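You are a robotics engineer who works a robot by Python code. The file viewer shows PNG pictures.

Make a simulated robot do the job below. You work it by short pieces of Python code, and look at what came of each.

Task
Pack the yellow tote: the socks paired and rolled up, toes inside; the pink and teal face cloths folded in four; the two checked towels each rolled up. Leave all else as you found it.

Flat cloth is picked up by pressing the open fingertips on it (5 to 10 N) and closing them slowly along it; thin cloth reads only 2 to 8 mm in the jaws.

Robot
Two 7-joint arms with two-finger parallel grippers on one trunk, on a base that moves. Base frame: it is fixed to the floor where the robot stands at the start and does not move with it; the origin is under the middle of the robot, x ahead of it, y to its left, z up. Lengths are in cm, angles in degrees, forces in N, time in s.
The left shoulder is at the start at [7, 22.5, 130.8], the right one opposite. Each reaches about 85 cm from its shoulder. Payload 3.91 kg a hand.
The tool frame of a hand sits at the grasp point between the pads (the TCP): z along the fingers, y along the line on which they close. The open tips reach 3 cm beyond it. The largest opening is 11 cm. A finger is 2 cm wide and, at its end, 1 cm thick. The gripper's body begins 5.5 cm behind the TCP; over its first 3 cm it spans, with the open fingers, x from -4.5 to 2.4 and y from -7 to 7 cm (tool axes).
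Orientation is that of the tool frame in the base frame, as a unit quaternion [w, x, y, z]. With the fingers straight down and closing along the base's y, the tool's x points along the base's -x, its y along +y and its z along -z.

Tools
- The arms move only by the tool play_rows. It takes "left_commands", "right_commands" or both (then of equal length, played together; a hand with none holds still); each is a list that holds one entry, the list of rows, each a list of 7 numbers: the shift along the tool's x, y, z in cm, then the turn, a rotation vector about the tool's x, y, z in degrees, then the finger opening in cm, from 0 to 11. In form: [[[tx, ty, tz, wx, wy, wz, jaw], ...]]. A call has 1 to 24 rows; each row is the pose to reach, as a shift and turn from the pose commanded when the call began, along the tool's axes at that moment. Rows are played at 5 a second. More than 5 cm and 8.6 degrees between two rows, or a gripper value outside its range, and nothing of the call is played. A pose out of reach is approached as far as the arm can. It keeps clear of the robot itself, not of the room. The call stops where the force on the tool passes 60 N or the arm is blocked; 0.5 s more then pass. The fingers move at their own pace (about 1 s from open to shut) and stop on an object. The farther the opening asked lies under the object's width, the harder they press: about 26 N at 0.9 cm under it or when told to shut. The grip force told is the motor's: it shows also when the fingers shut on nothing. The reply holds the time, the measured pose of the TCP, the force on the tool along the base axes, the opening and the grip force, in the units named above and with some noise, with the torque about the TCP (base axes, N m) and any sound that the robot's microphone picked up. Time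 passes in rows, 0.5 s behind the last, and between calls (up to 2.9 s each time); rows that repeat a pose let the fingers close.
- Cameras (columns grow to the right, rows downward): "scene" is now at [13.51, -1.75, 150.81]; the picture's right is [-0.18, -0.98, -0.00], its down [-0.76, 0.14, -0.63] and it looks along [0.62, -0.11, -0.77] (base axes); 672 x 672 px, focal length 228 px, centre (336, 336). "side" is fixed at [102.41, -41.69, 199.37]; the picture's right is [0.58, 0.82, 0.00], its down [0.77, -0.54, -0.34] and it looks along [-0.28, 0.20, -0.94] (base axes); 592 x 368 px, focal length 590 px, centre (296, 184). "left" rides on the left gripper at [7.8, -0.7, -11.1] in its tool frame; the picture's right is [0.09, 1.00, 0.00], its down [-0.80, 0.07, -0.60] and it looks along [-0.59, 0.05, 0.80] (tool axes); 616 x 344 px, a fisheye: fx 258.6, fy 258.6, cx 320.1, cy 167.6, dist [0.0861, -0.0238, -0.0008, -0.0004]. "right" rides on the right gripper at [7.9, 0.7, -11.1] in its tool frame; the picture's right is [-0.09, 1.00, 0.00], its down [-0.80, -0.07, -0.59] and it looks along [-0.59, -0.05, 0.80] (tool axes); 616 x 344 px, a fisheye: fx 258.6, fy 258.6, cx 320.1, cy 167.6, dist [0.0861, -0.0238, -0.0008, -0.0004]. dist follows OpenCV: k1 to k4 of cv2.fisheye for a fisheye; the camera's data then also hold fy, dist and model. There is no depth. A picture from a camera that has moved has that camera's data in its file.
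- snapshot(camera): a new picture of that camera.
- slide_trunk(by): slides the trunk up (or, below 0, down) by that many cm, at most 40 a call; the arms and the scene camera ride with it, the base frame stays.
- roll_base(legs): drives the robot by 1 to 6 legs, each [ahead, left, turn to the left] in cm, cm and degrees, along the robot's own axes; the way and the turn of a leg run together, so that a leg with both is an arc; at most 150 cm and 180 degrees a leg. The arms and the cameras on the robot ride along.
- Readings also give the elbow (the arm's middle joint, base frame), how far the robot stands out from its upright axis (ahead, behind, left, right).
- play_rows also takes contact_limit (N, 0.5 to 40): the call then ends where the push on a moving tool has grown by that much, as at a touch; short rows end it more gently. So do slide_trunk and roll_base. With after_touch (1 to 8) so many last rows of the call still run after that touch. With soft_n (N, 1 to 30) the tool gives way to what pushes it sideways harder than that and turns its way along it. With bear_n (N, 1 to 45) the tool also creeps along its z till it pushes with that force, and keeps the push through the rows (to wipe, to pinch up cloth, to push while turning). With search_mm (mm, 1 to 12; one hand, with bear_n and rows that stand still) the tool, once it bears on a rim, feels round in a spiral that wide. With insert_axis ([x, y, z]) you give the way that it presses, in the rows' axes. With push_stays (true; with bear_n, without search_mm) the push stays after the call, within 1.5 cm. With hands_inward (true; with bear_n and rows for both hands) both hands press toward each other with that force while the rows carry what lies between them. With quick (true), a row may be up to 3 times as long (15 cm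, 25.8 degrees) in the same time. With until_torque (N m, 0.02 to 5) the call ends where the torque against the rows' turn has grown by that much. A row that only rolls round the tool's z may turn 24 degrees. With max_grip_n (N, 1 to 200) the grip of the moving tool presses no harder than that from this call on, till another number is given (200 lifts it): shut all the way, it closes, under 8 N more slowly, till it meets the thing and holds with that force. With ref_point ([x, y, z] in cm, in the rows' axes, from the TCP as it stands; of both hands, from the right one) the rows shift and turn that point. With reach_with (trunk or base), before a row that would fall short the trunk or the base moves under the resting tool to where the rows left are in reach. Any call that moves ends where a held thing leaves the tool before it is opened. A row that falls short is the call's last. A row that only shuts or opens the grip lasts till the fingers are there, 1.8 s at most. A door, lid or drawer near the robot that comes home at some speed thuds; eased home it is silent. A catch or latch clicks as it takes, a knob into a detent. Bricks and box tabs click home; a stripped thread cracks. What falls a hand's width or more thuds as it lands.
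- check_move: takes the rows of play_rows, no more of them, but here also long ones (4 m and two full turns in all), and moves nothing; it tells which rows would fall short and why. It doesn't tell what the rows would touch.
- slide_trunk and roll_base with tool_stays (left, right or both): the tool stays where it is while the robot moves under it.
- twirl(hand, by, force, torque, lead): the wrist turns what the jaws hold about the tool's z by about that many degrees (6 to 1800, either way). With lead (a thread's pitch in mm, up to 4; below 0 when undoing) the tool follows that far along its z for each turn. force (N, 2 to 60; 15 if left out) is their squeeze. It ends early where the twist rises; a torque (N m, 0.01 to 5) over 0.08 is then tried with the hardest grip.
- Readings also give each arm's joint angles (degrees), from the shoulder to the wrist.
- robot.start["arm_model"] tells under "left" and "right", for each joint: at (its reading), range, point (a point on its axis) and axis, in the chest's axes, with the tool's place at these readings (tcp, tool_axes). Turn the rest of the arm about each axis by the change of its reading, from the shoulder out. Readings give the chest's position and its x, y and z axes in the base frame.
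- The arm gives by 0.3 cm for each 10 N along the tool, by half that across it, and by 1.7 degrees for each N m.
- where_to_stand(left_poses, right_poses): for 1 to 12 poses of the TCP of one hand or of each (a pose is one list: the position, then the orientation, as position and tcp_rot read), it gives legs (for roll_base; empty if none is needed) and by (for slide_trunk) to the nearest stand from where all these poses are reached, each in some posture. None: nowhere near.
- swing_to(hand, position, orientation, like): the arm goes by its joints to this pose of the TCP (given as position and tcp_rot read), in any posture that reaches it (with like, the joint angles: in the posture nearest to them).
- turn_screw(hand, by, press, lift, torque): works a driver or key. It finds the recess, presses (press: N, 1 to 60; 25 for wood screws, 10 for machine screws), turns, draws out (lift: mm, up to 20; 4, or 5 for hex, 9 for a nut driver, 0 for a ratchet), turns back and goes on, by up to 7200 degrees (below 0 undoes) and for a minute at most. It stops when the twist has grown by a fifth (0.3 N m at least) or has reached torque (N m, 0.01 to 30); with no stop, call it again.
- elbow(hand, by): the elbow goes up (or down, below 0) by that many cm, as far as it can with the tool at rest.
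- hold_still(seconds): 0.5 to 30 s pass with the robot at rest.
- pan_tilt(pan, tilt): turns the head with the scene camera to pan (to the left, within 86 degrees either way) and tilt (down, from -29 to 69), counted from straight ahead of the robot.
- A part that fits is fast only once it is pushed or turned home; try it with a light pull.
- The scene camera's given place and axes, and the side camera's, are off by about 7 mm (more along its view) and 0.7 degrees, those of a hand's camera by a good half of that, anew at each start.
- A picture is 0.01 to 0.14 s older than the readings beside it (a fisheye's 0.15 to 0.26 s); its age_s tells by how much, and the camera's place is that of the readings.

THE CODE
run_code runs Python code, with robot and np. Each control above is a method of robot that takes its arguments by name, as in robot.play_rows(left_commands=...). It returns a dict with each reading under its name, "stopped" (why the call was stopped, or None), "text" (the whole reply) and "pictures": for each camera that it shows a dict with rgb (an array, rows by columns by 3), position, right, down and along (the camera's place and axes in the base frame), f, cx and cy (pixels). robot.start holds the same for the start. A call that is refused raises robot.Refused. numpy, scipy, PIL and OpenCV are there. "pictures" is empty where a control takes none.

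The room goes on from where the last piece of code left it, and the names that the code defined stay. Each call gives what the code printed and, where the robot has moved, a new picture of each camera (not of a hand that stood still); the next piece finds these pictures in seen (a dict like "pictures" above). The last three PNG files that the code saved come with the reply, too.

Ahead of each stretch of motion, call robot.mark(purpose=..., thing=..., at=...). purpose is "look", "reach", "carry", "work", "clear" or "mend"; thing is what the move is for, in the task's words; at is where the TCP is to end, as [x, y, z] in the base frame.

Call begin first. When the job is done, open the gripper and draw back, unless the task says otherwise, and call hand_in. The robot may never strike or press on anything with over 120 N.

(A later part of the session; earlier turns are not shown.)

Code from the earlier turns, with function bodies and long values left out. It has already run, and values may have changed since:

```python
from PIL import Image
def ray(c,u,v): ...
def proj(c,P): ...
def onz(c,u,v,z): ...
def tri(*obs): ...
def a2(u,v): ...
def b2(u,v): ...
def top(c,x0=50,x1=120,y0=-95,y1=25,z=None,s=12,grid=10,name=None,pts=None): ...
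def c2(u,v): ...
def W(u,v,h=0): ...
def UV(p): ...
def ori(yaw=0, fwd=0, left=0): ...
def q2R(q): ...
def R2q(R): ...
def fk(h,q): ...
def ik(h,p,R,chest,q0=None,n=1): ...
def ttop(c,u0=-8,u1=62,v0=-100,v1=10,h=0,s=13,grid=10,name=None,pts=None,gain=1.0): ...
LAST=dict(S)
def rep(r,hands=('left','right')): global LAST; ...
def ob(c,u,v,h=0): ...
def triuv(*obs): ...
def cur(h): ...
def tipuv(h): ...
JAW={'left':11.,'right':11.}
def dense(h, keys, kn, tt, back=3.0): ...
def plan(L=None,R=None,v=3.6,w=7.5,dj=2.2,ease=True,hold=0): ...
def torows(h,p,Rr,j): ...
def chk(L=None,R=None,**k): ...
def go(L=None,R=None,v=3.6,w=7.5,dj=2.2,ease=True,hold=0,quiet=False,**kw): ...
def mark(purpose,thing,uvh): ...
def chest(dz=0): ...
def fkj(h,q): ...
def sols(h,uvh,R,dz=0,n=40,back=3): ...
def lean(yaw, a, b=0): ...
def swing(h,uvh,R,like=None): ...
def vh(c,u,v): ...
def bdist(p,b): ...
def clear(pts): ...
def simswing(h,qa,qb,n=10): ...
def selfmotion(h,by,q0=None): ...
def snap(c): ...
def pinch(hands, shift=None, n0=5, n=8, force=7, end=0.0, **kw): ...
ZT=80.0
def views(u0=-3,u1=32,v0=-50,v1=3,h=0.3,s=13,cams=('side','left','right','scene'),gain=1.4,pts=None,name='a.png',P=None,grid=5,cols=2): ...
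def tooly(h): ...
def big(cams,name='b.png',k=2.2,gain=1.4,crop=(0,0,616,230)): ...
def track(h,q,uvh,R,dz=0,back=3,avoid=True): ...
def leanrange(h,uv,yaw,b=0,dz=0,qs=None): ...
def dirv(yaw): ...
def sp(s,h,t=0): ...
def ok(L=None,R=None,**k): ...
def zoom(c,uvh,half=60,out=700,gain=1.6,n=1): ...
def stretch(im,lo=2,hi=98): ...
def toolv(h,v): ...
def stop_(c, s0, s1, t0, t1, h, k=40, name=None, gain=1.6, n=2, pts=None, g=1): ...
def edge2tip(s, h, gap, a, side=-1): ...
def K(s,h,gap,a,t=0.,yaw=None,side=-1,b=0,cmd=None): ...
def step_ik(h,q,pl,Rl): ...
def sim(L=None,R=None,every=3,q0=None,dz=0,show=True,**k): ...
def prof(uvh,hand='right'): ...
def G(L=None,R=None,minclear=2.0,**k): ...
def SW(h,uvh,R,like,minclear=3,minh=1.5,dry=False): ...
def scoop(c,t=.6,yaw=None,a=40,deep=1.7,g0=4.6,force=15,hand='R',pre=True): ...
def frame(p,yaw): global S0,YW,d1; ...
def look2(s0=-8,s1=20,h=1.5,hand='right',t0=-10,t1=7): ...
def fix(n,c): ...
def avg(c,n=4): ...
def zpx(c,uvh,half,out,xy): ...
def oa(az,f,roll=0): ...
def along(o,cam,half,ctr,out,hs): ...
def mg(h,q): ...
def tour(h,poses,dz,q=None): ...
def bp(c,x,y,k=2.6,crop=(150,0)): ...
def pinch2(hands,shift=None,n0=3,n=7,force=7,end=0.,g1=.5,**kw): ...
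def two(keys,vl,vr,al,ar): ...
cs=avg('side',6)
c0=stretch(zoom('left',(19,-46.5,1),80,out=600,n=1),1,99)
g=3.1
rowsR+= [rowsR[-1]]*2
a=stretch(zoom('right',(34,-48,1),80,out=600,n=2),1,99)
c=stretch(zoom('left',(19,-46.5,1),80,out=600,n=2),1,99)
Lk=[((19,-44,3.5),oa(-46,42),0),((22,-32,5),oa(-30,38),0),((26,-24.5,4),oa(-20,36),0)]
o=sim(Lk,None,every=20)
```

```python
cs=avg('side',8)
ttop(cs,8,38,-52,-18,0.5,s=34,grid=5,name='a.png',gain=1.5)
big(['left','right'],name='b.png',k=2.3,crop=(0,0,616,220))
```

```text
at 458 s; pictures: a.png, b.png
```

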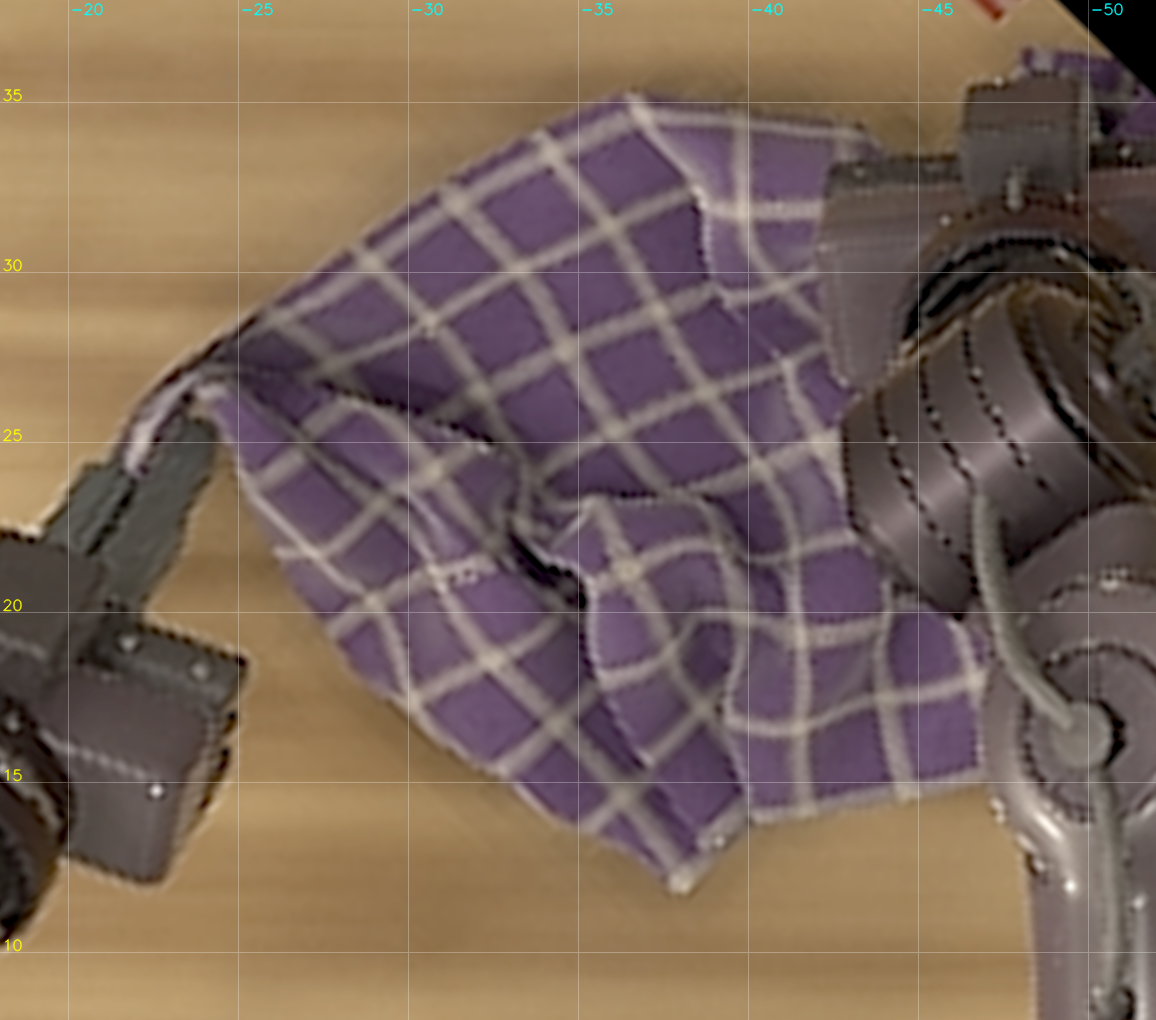

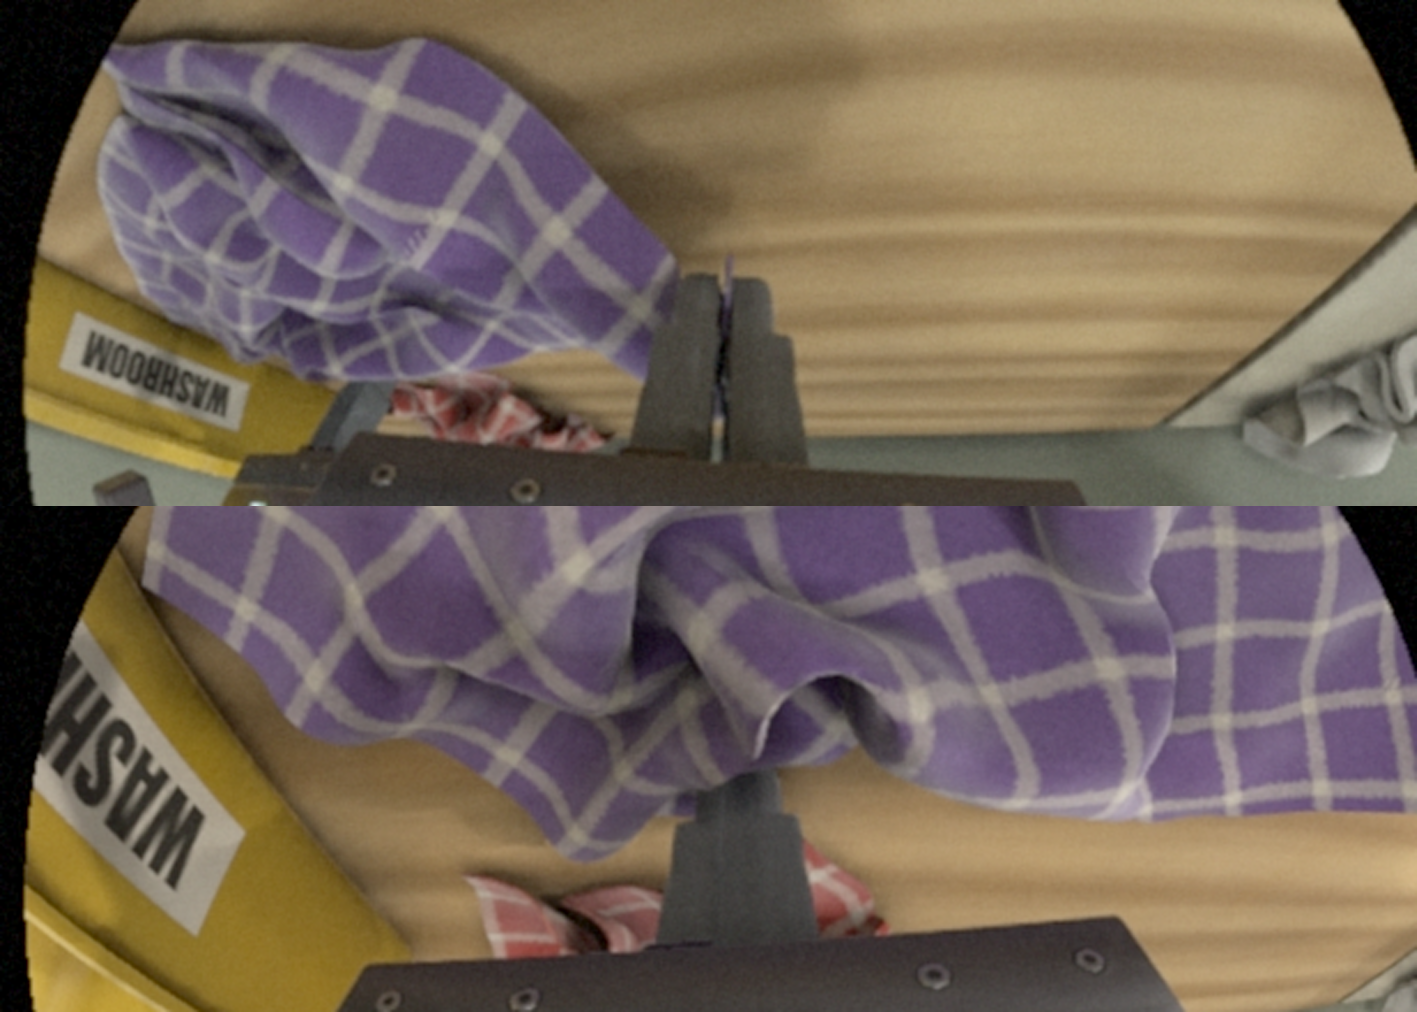

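```python
Rk=[((34.5,-49,5),ori(5,20),1.5),((24,-45,9),ori(7,17),3.5),((12.5,-38.6,5),ori(10,14),4.6)]
print(ok(None,Rk));o=sim(None,Rk,every=3)
mark('reach','purple checked towel',(14,-38,.5))
G(R=Rk,v=3.4)
views(6,24,-48,-28,0.3,s=36,cams=('side','right'),gain=1.4,grid=2)
Image.fromarray(stretch(zoom('right',(14,-38,0.5),90,out=800,n=2),1,99)).save('b.png')
```

```text
10 rows: every row is in reach
r 0 err 0.0 [ 23  17 -11  62 -33 -57  34] elb [ -7. -53.  30.] (12.4, 'tote', 4)
r 3 err 0.0 [ 11  12   1  87 -50 -74  43] elb [-12. -51.  28.] (16.8, 'Rshelf', 0)
r 6 err 0.0 [ -4   7   2 104 -55 -81  47] elb [-20. -48.  26.] (16.7, 'Rshelf', 0)
r 9 err 0.0 [-12  18 -13 110 -46 -76  55] elb [-24. -54.  27.] (11.0, 'Rshelf', 1)
right worst (11.0, 'Rshelf', 1)
t=460.5 stopped=None
 right tip [ 12.45 -38.52   4.79] gap 4.61 F [0.5, -0.7, -0.9] q [-12  18 -14 110 -43 -77  53] elb [-24. -54.  27.]
 >> right joints allow a turn about the tool's z of: [220.0, -300.0] | stops so far: 2
at 461 s; pictures: scene, right, side, a.png, b.png
```

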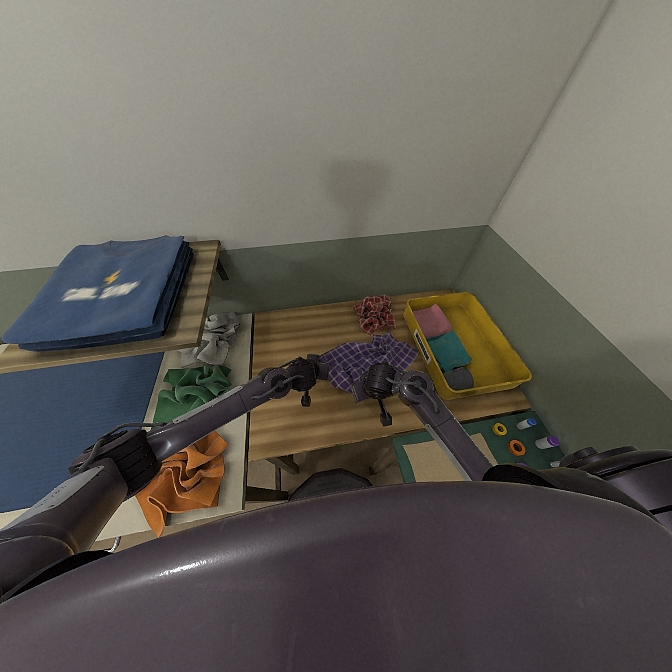

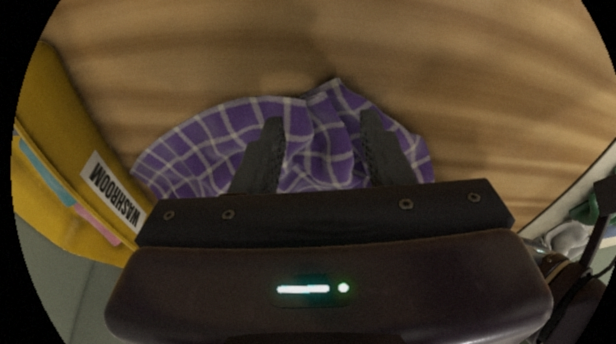

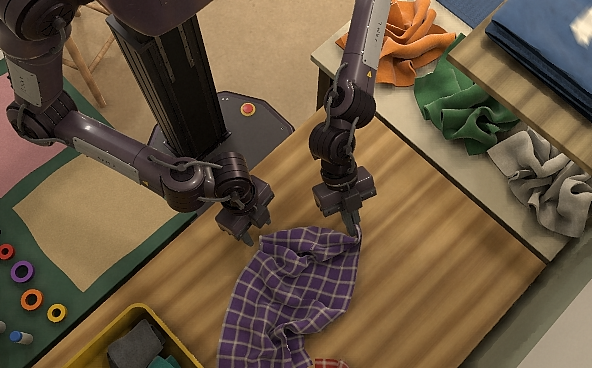

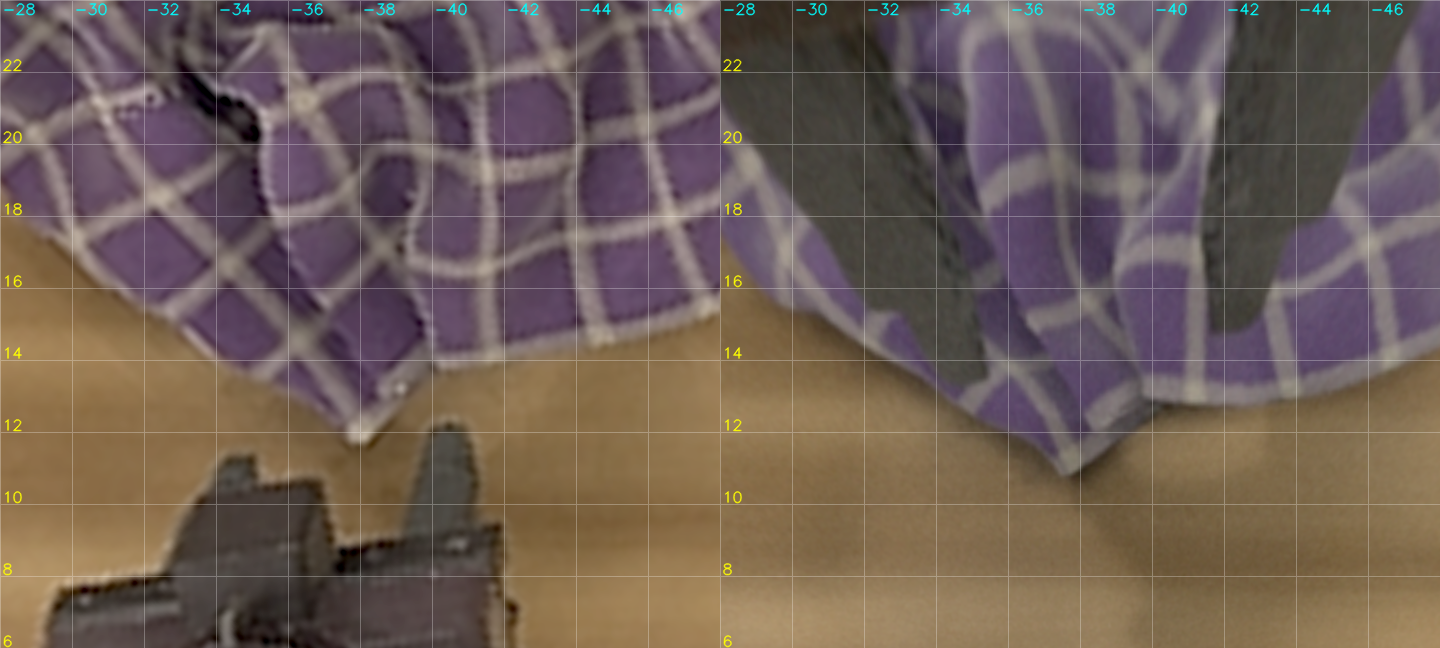

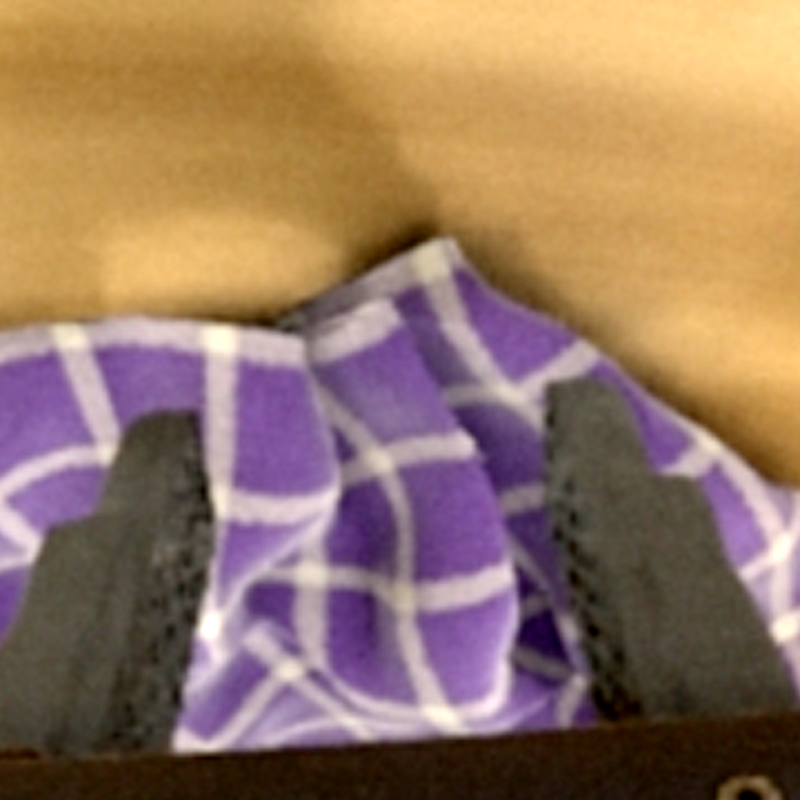

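```python
Lk=[((25,-18,3),oa(-12,34),0),((22,-11,3),oa(-6,32),0)]
Rk=[((13.5,-36,6),ori(0,12),4.2),((14,-33,6),ori(-8,10),4.0)]
print(ok(Lk,Rk));o=sim(Lk,Rk,every=20)
mark('work','purple checked towel',(22,-11,3))
G(Lk,Rk,v=2.2)
views(4,38,-58,-8,0.3,s=17,cams=('side','right','left','scene'),gain=1.4,grid=5)
Image.fromarray(stretch(zoom('right',(15,-31,0.5),110,out=800,n=2),1,99)).save('b.png')
```

```text
5 rows: every row is in reach
l 0 err 0.0 [ 34  24 -74  84 -14 -50  73] elb [-4. 11. 33.] (10.1, 'Lshelf', 2)
l 4 err 0.0 [ 26  39 -68  97 -15 -54  81] elb [-9. 18. 34.] (7.6, 'Lshelf', 3)
left worst (7.5, 'Lshelf', 3)
r 0 err 0.0 [-11  15 -13 109 -43 -79  54] elb [-24. -52.  27.] (12.6, 'Rshelf', 1)
r 4 err 0.0 [ -7   8 -17 105 -35 -86  62] elb [-21. -48.  26.] (16.6, 'Rshelf', 0)
right worst (12.6, 'Rshelf', 1)
t=463.4 stopped=None
 left tip [ 22.06 -10.92   3.  ] gap 0.20 F [0.7, -2.5, -0.7] q [ 26  40 -69  98 -14 -54  80] elb [-9. 18. 34.]
 right tip [ 13.99 -33.01   5.99] gap 4.00 F [0.4, 0.3, 0.5] q [ -7   8 -18 106 -35 -86  62] elb [-22. -48.  26.]
 >> left joints allow a turn about the tool's z of: [320.0, -190.0] | right joints allow a turn about the tool's z of: [210.0, -280.0] | stops so far: 2
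at 463 s; pictures: scene, right, left, side, a.png, b.png
```

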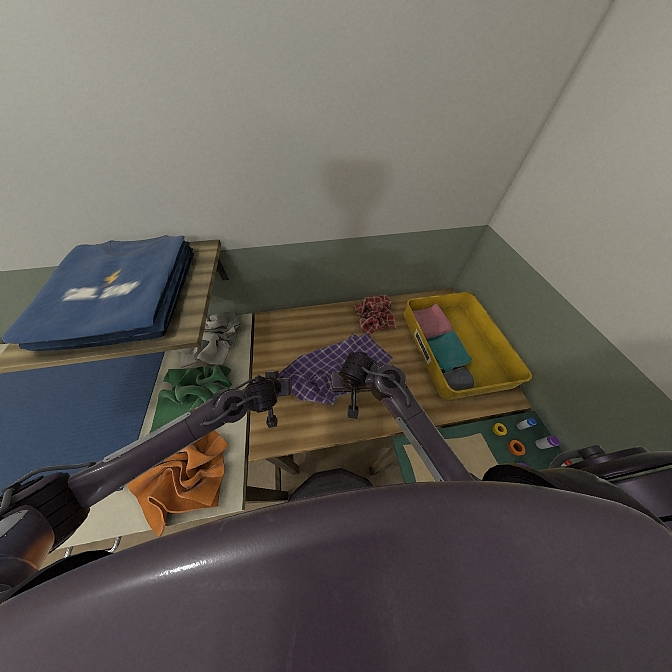

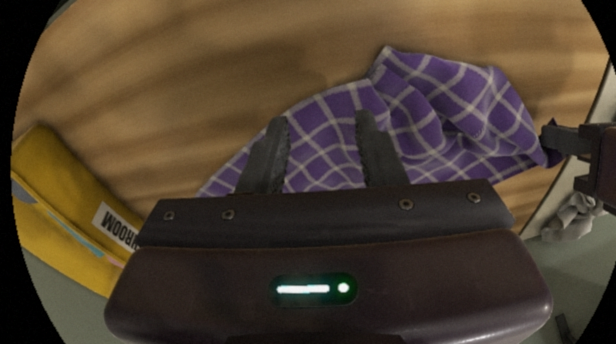

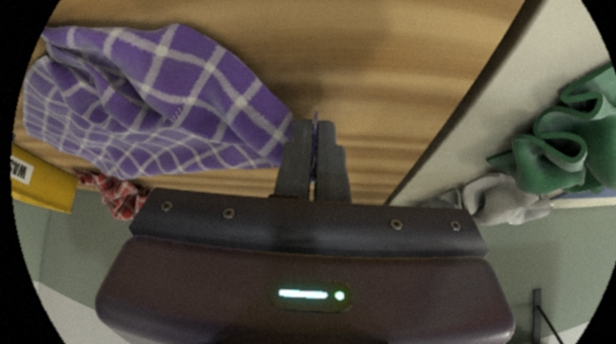

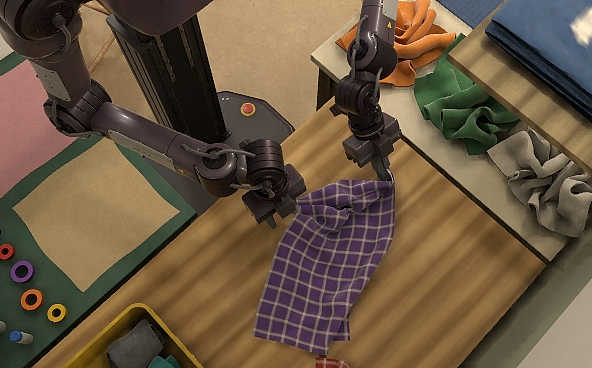

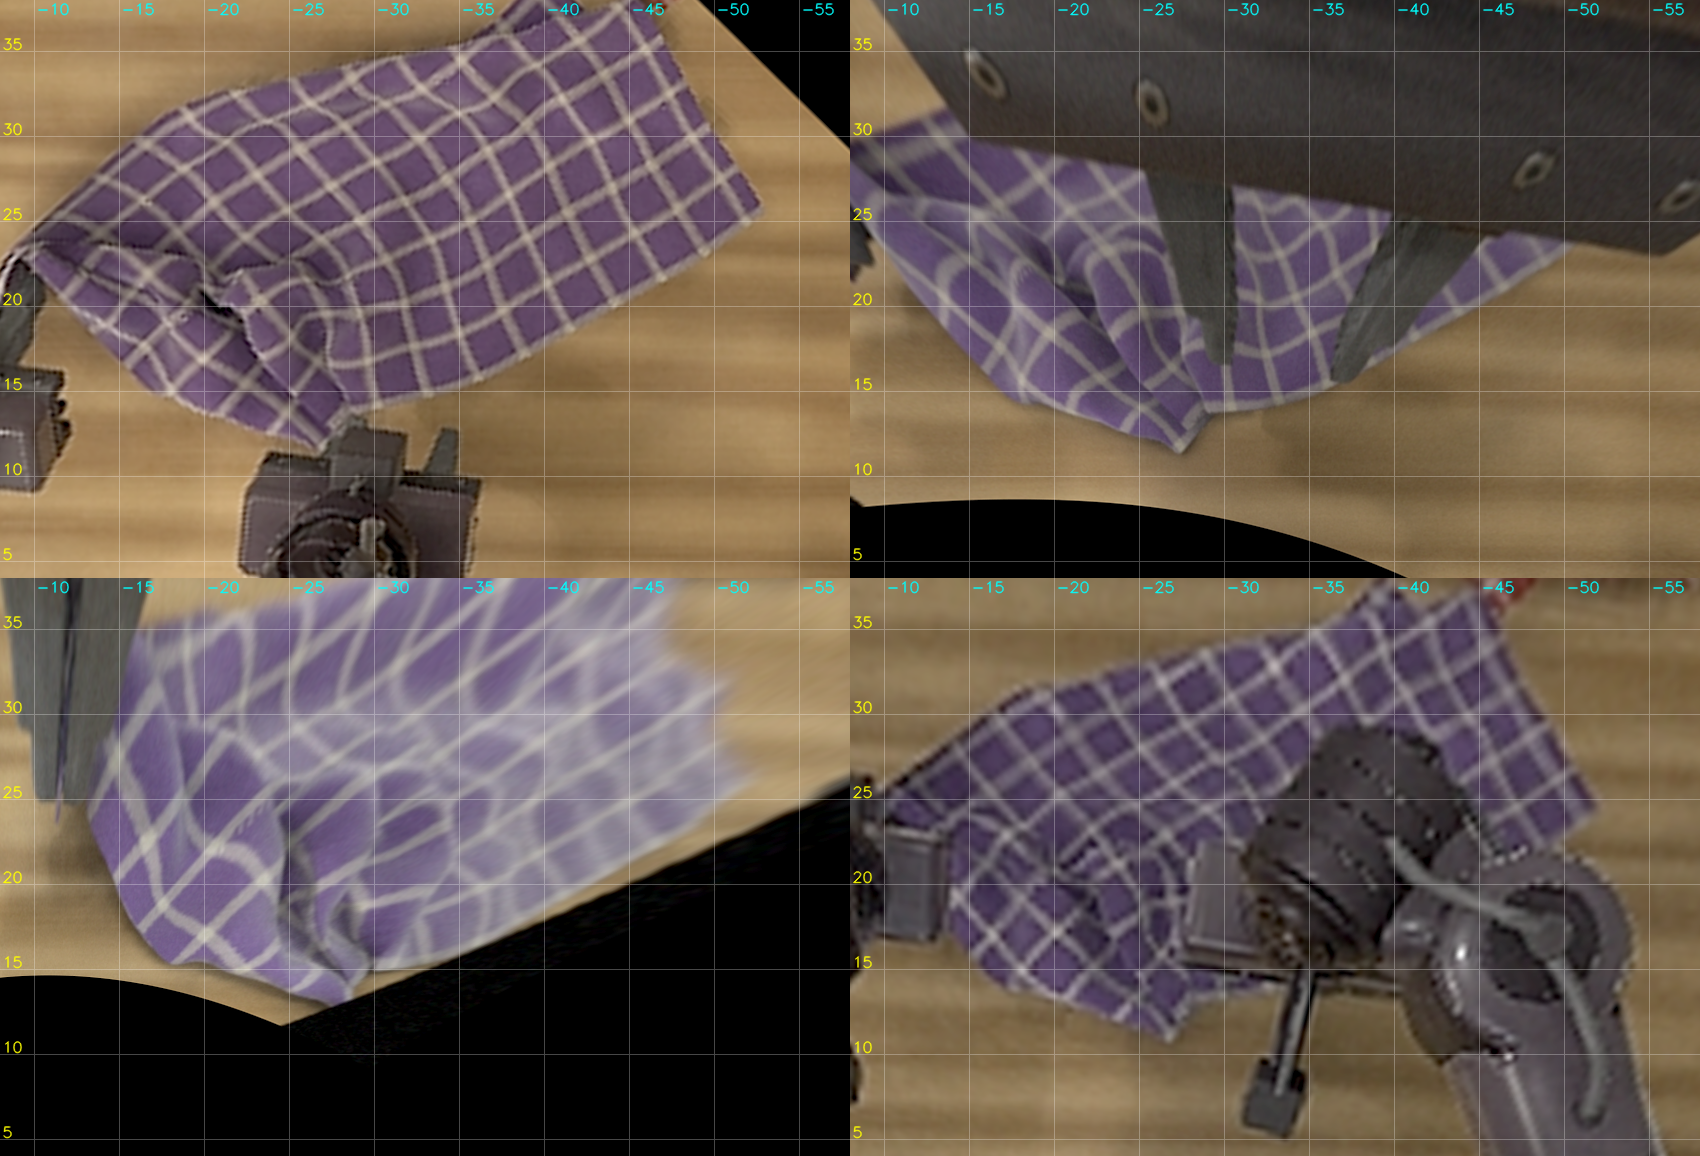

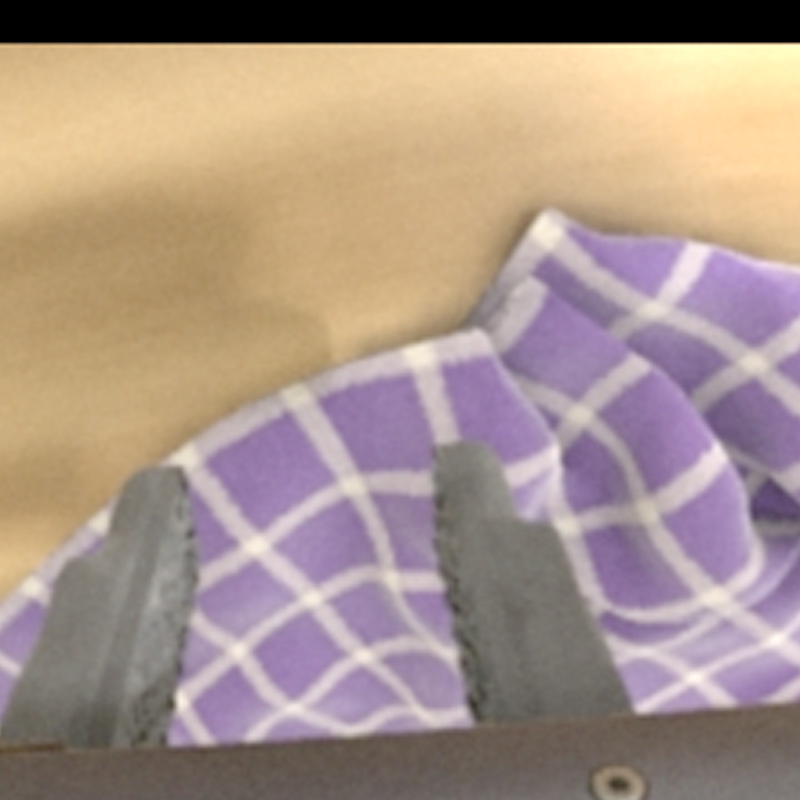

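```python
mark('reach','purple checked towel',(13.4,-24.2,.3))
G(R=[((13.6,-26.5,3.5),ori(-15,5),3.8),((13.45,-24.1,0.9),ori(-18,2),3.8)],v=2.2,quiet=True)
a=stretch(zoom('right',(13.5,-24,0.5),80,out=700,n=1),1,99)
pinch2(['right'],n0=3,n=8,force=8)
b=stretch(zoom('right',(13.5,-24,0.5),80,out=700,n=1),1,99)
Image.fromarray(np.hstack([a,b])).save('a.png')
```

```text
t=469.6 stopped=None
 right tip [ 13.58 -24.08   0.26] gap 0.00 F [-2.3, -1.6, 8.2] q [  4   2 -31  85 -23 -85  72] elb [-16. -45.  26.]
 >> right joints allow a turn about the tool's z of: [150.0, -360.0] | stops so far: 2
at 470 s; pictures: scene, right, side, a.png
```

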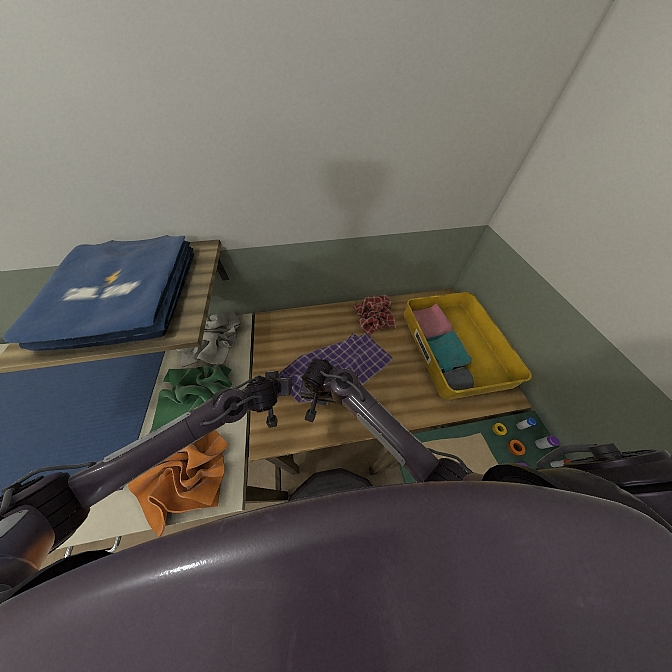

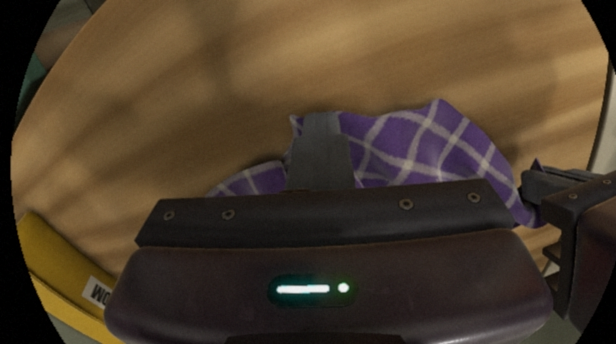

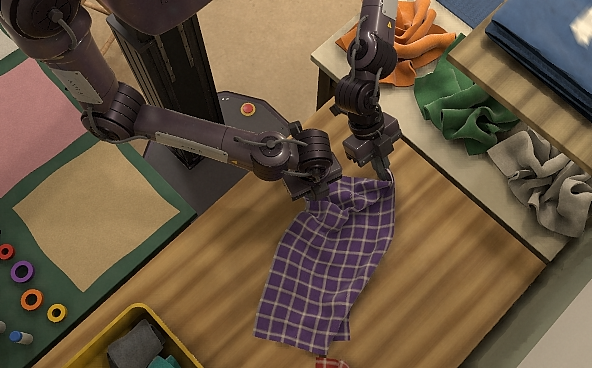

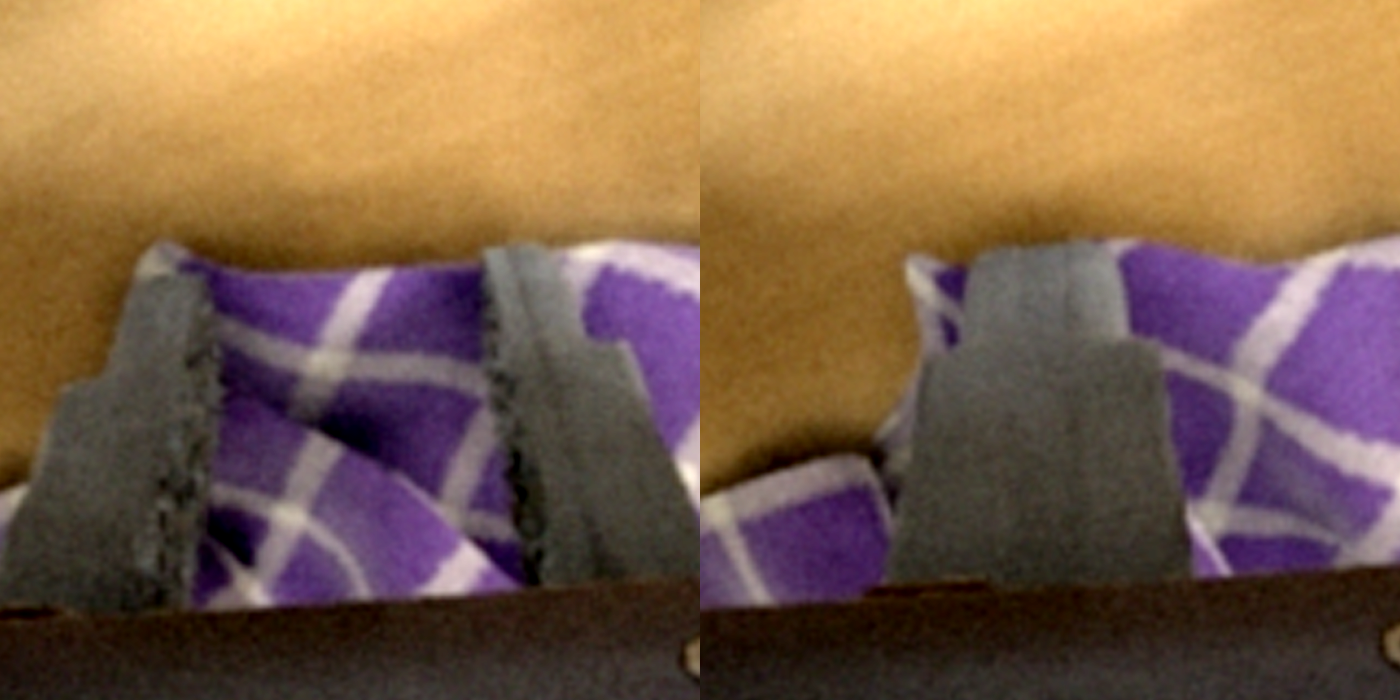

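```python
print([k for k in LAST if 'right' in k])
print(LAST['text'][:1500])
G(R=[((13.5,-24.1,1.6),None,0),((13.2,-24.3,4),ori(-15,6),3.8)],v=2,dj=2,hold=1,quiet=True)
print(LAST['right_force'],LAST.get('right_torque'))
views(7,22,-34,-16,0.3,s=40,cams=('left','right'),gain=1.4,grid=2)
Image.fromarray(stretch(zoom('right',(14,-24,0.5),90,out=800,n=2),1,99)).save('b.png')
```

```text
['right_position', 'right_tcp_rot', 'right_force', 'right_torque', 'right_finger_gap', 'right_grip_force', 'right_joint angles', 'right_elbow', 'the right forearm leant on something, up to 43 N', 'stopped (right hand)', 'the right forearm leant on something, up to 6 N', "right joints allow a turn about the tool's z of", 'the right forearm leant on something, up to 40 N', 'stopped in row 3 (right hand)', 'the right forearm leant on something, up to 5 N', 'right_mean force', 'right hand out of reach, approached as far as the arm can', 'stopped in row 6 (right hand)']
time_s: 469.6
left_position: [75.17, -0.81, 85.55]
left_tcp_rot: [0.279, -0.027, 0.96, 0.007]
left_force: [0.4, -2.5, -0.3]
left_mean force: [0.4, -2.47, -0.25]
left_torque: [0.36, 0.25, 0.07]
left_finger_gap: 0.2
left_grip_force: 25.8
left_joint angles: [26.0, 40.2, -68.8, 97.8, -14.0, -53.7, 80.4]
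left_elbow: [41.8, 22.9, 114.5]
right_position: [70.44, -15.11, 83.26]
right_tcp_rot: [0.019, 0.077, 0.997, 0.003]
right_force: [-2.3, -1.6, 8.2]
right_mean force: [-2.39, -1.7, 8.03]
right_torque: [0.25, 0.07, -0.12]
right_finger_gap: 0.0
right_grip_force: 16.2
right_joint angles: [3.5, 1.6, -31.3, 85.4, -22.7, -85.2, 72.1]
right_elbow: [44.5, -40.3, 106.0]
right joints allow a turn about the tool's z of: [150.0, -360.0]
trunk travel left (down, up): [-85.4, 8.6]
robot x, y, heading: [30.31, -20.33, 9.2]
stands out: [50.0, 26.0, 48.0, 29.0]
chest position: [30.71, -19.86, 135.89]
chest axes: [[0.9865, 0.1637, -0.002], [-0.1637, 0.9865, -0.0007], [0.0019, 0.001, 1.0]]
head pan, tilt: [-10.1, 54.9]
stops so far: 2
[-1.1, -0.1, -0.5] [0.35, -0.25, -0.05]
at 471 s; pictures: scene, right, side, a.png, b.png
```

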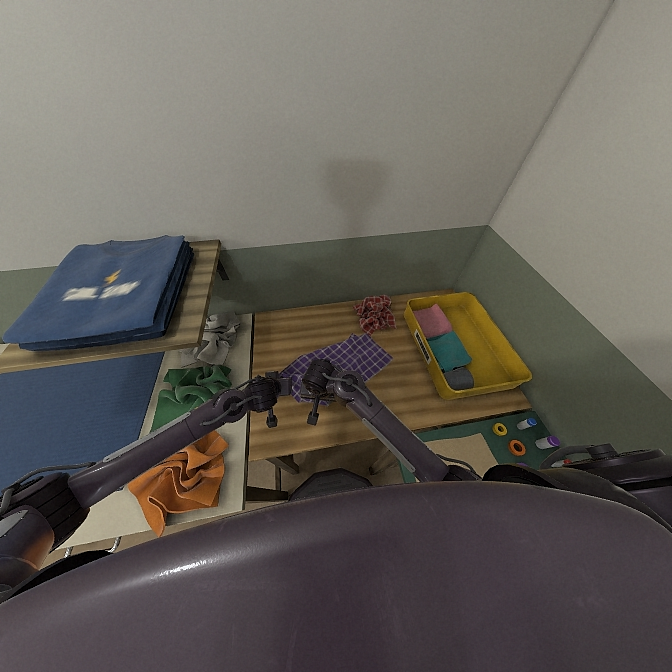

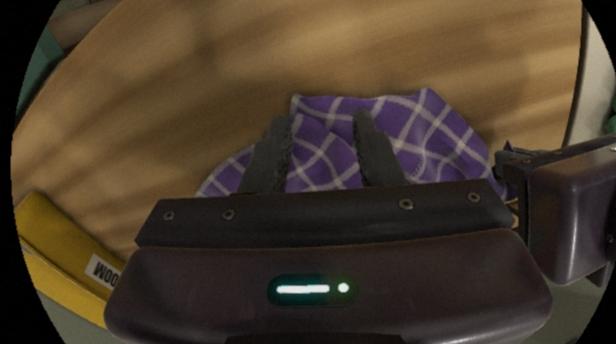

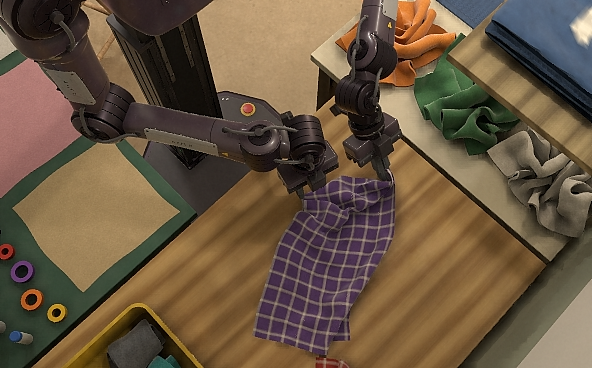

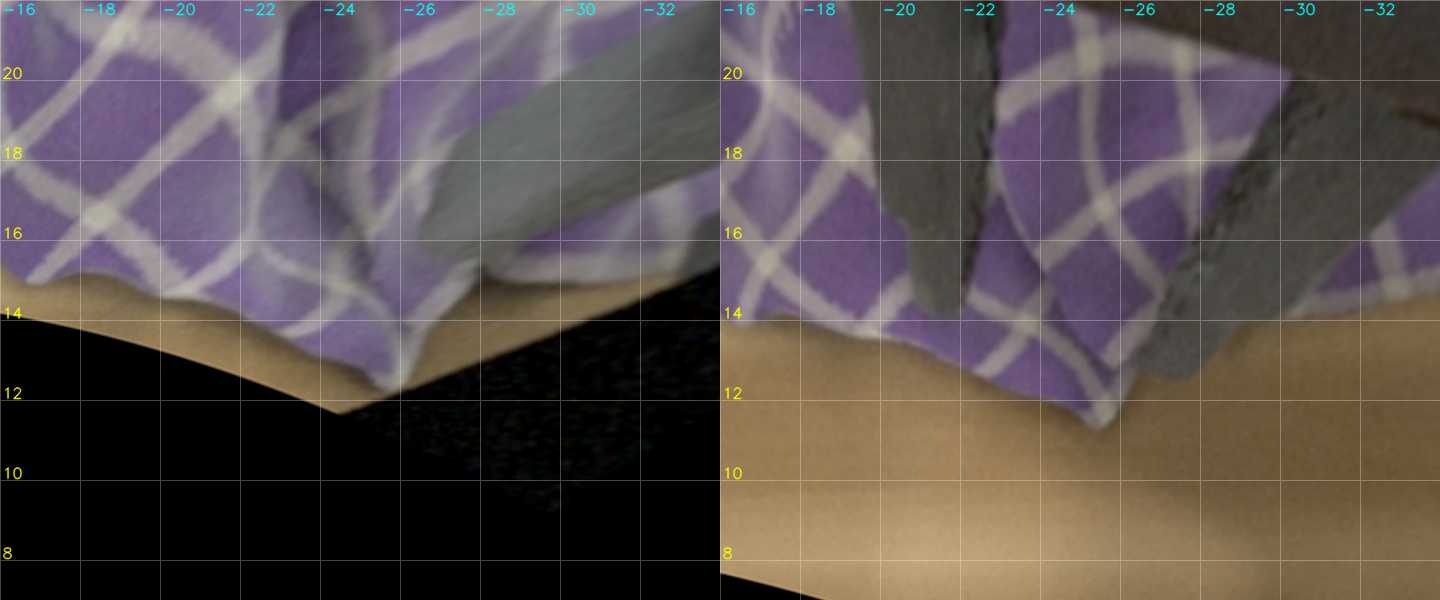

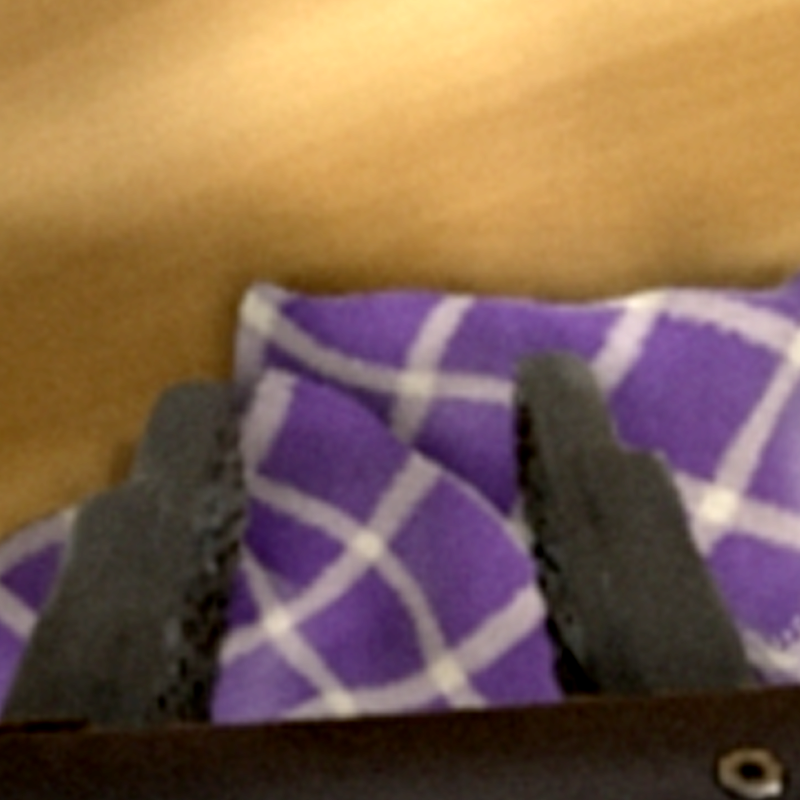

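```python
import inspect
print(tipuv('left'),tipuv('right'),JAW)
```

```text
[ 22.05799477 -10.89126143   2.99723767] [ 13.11994108 -24.23800874   3.63511799] {'left': 0.0, 'right': 3.8}
at 471 s; pictures: none, as the robot has not moved
```

```python
views(5,45,-58,-5,h=0.3,s=13,name='a.png')
Image.fromarray(np.hstack([zoom('right',(12.5,-24.5,0.3),half=90,out=700,n=4),zoom('side',(15,-22,0.3),half=70,out=700,n=4)])).save('b.png')
Image.fromarray(np.vstack([snap('right')['rgb'],snap('left')['rgb']])).resize((1232,1376),Image.BICUBIC).save('c.png')
```

```text
at 471 s; pictures: a.png, b.png, c.png
```

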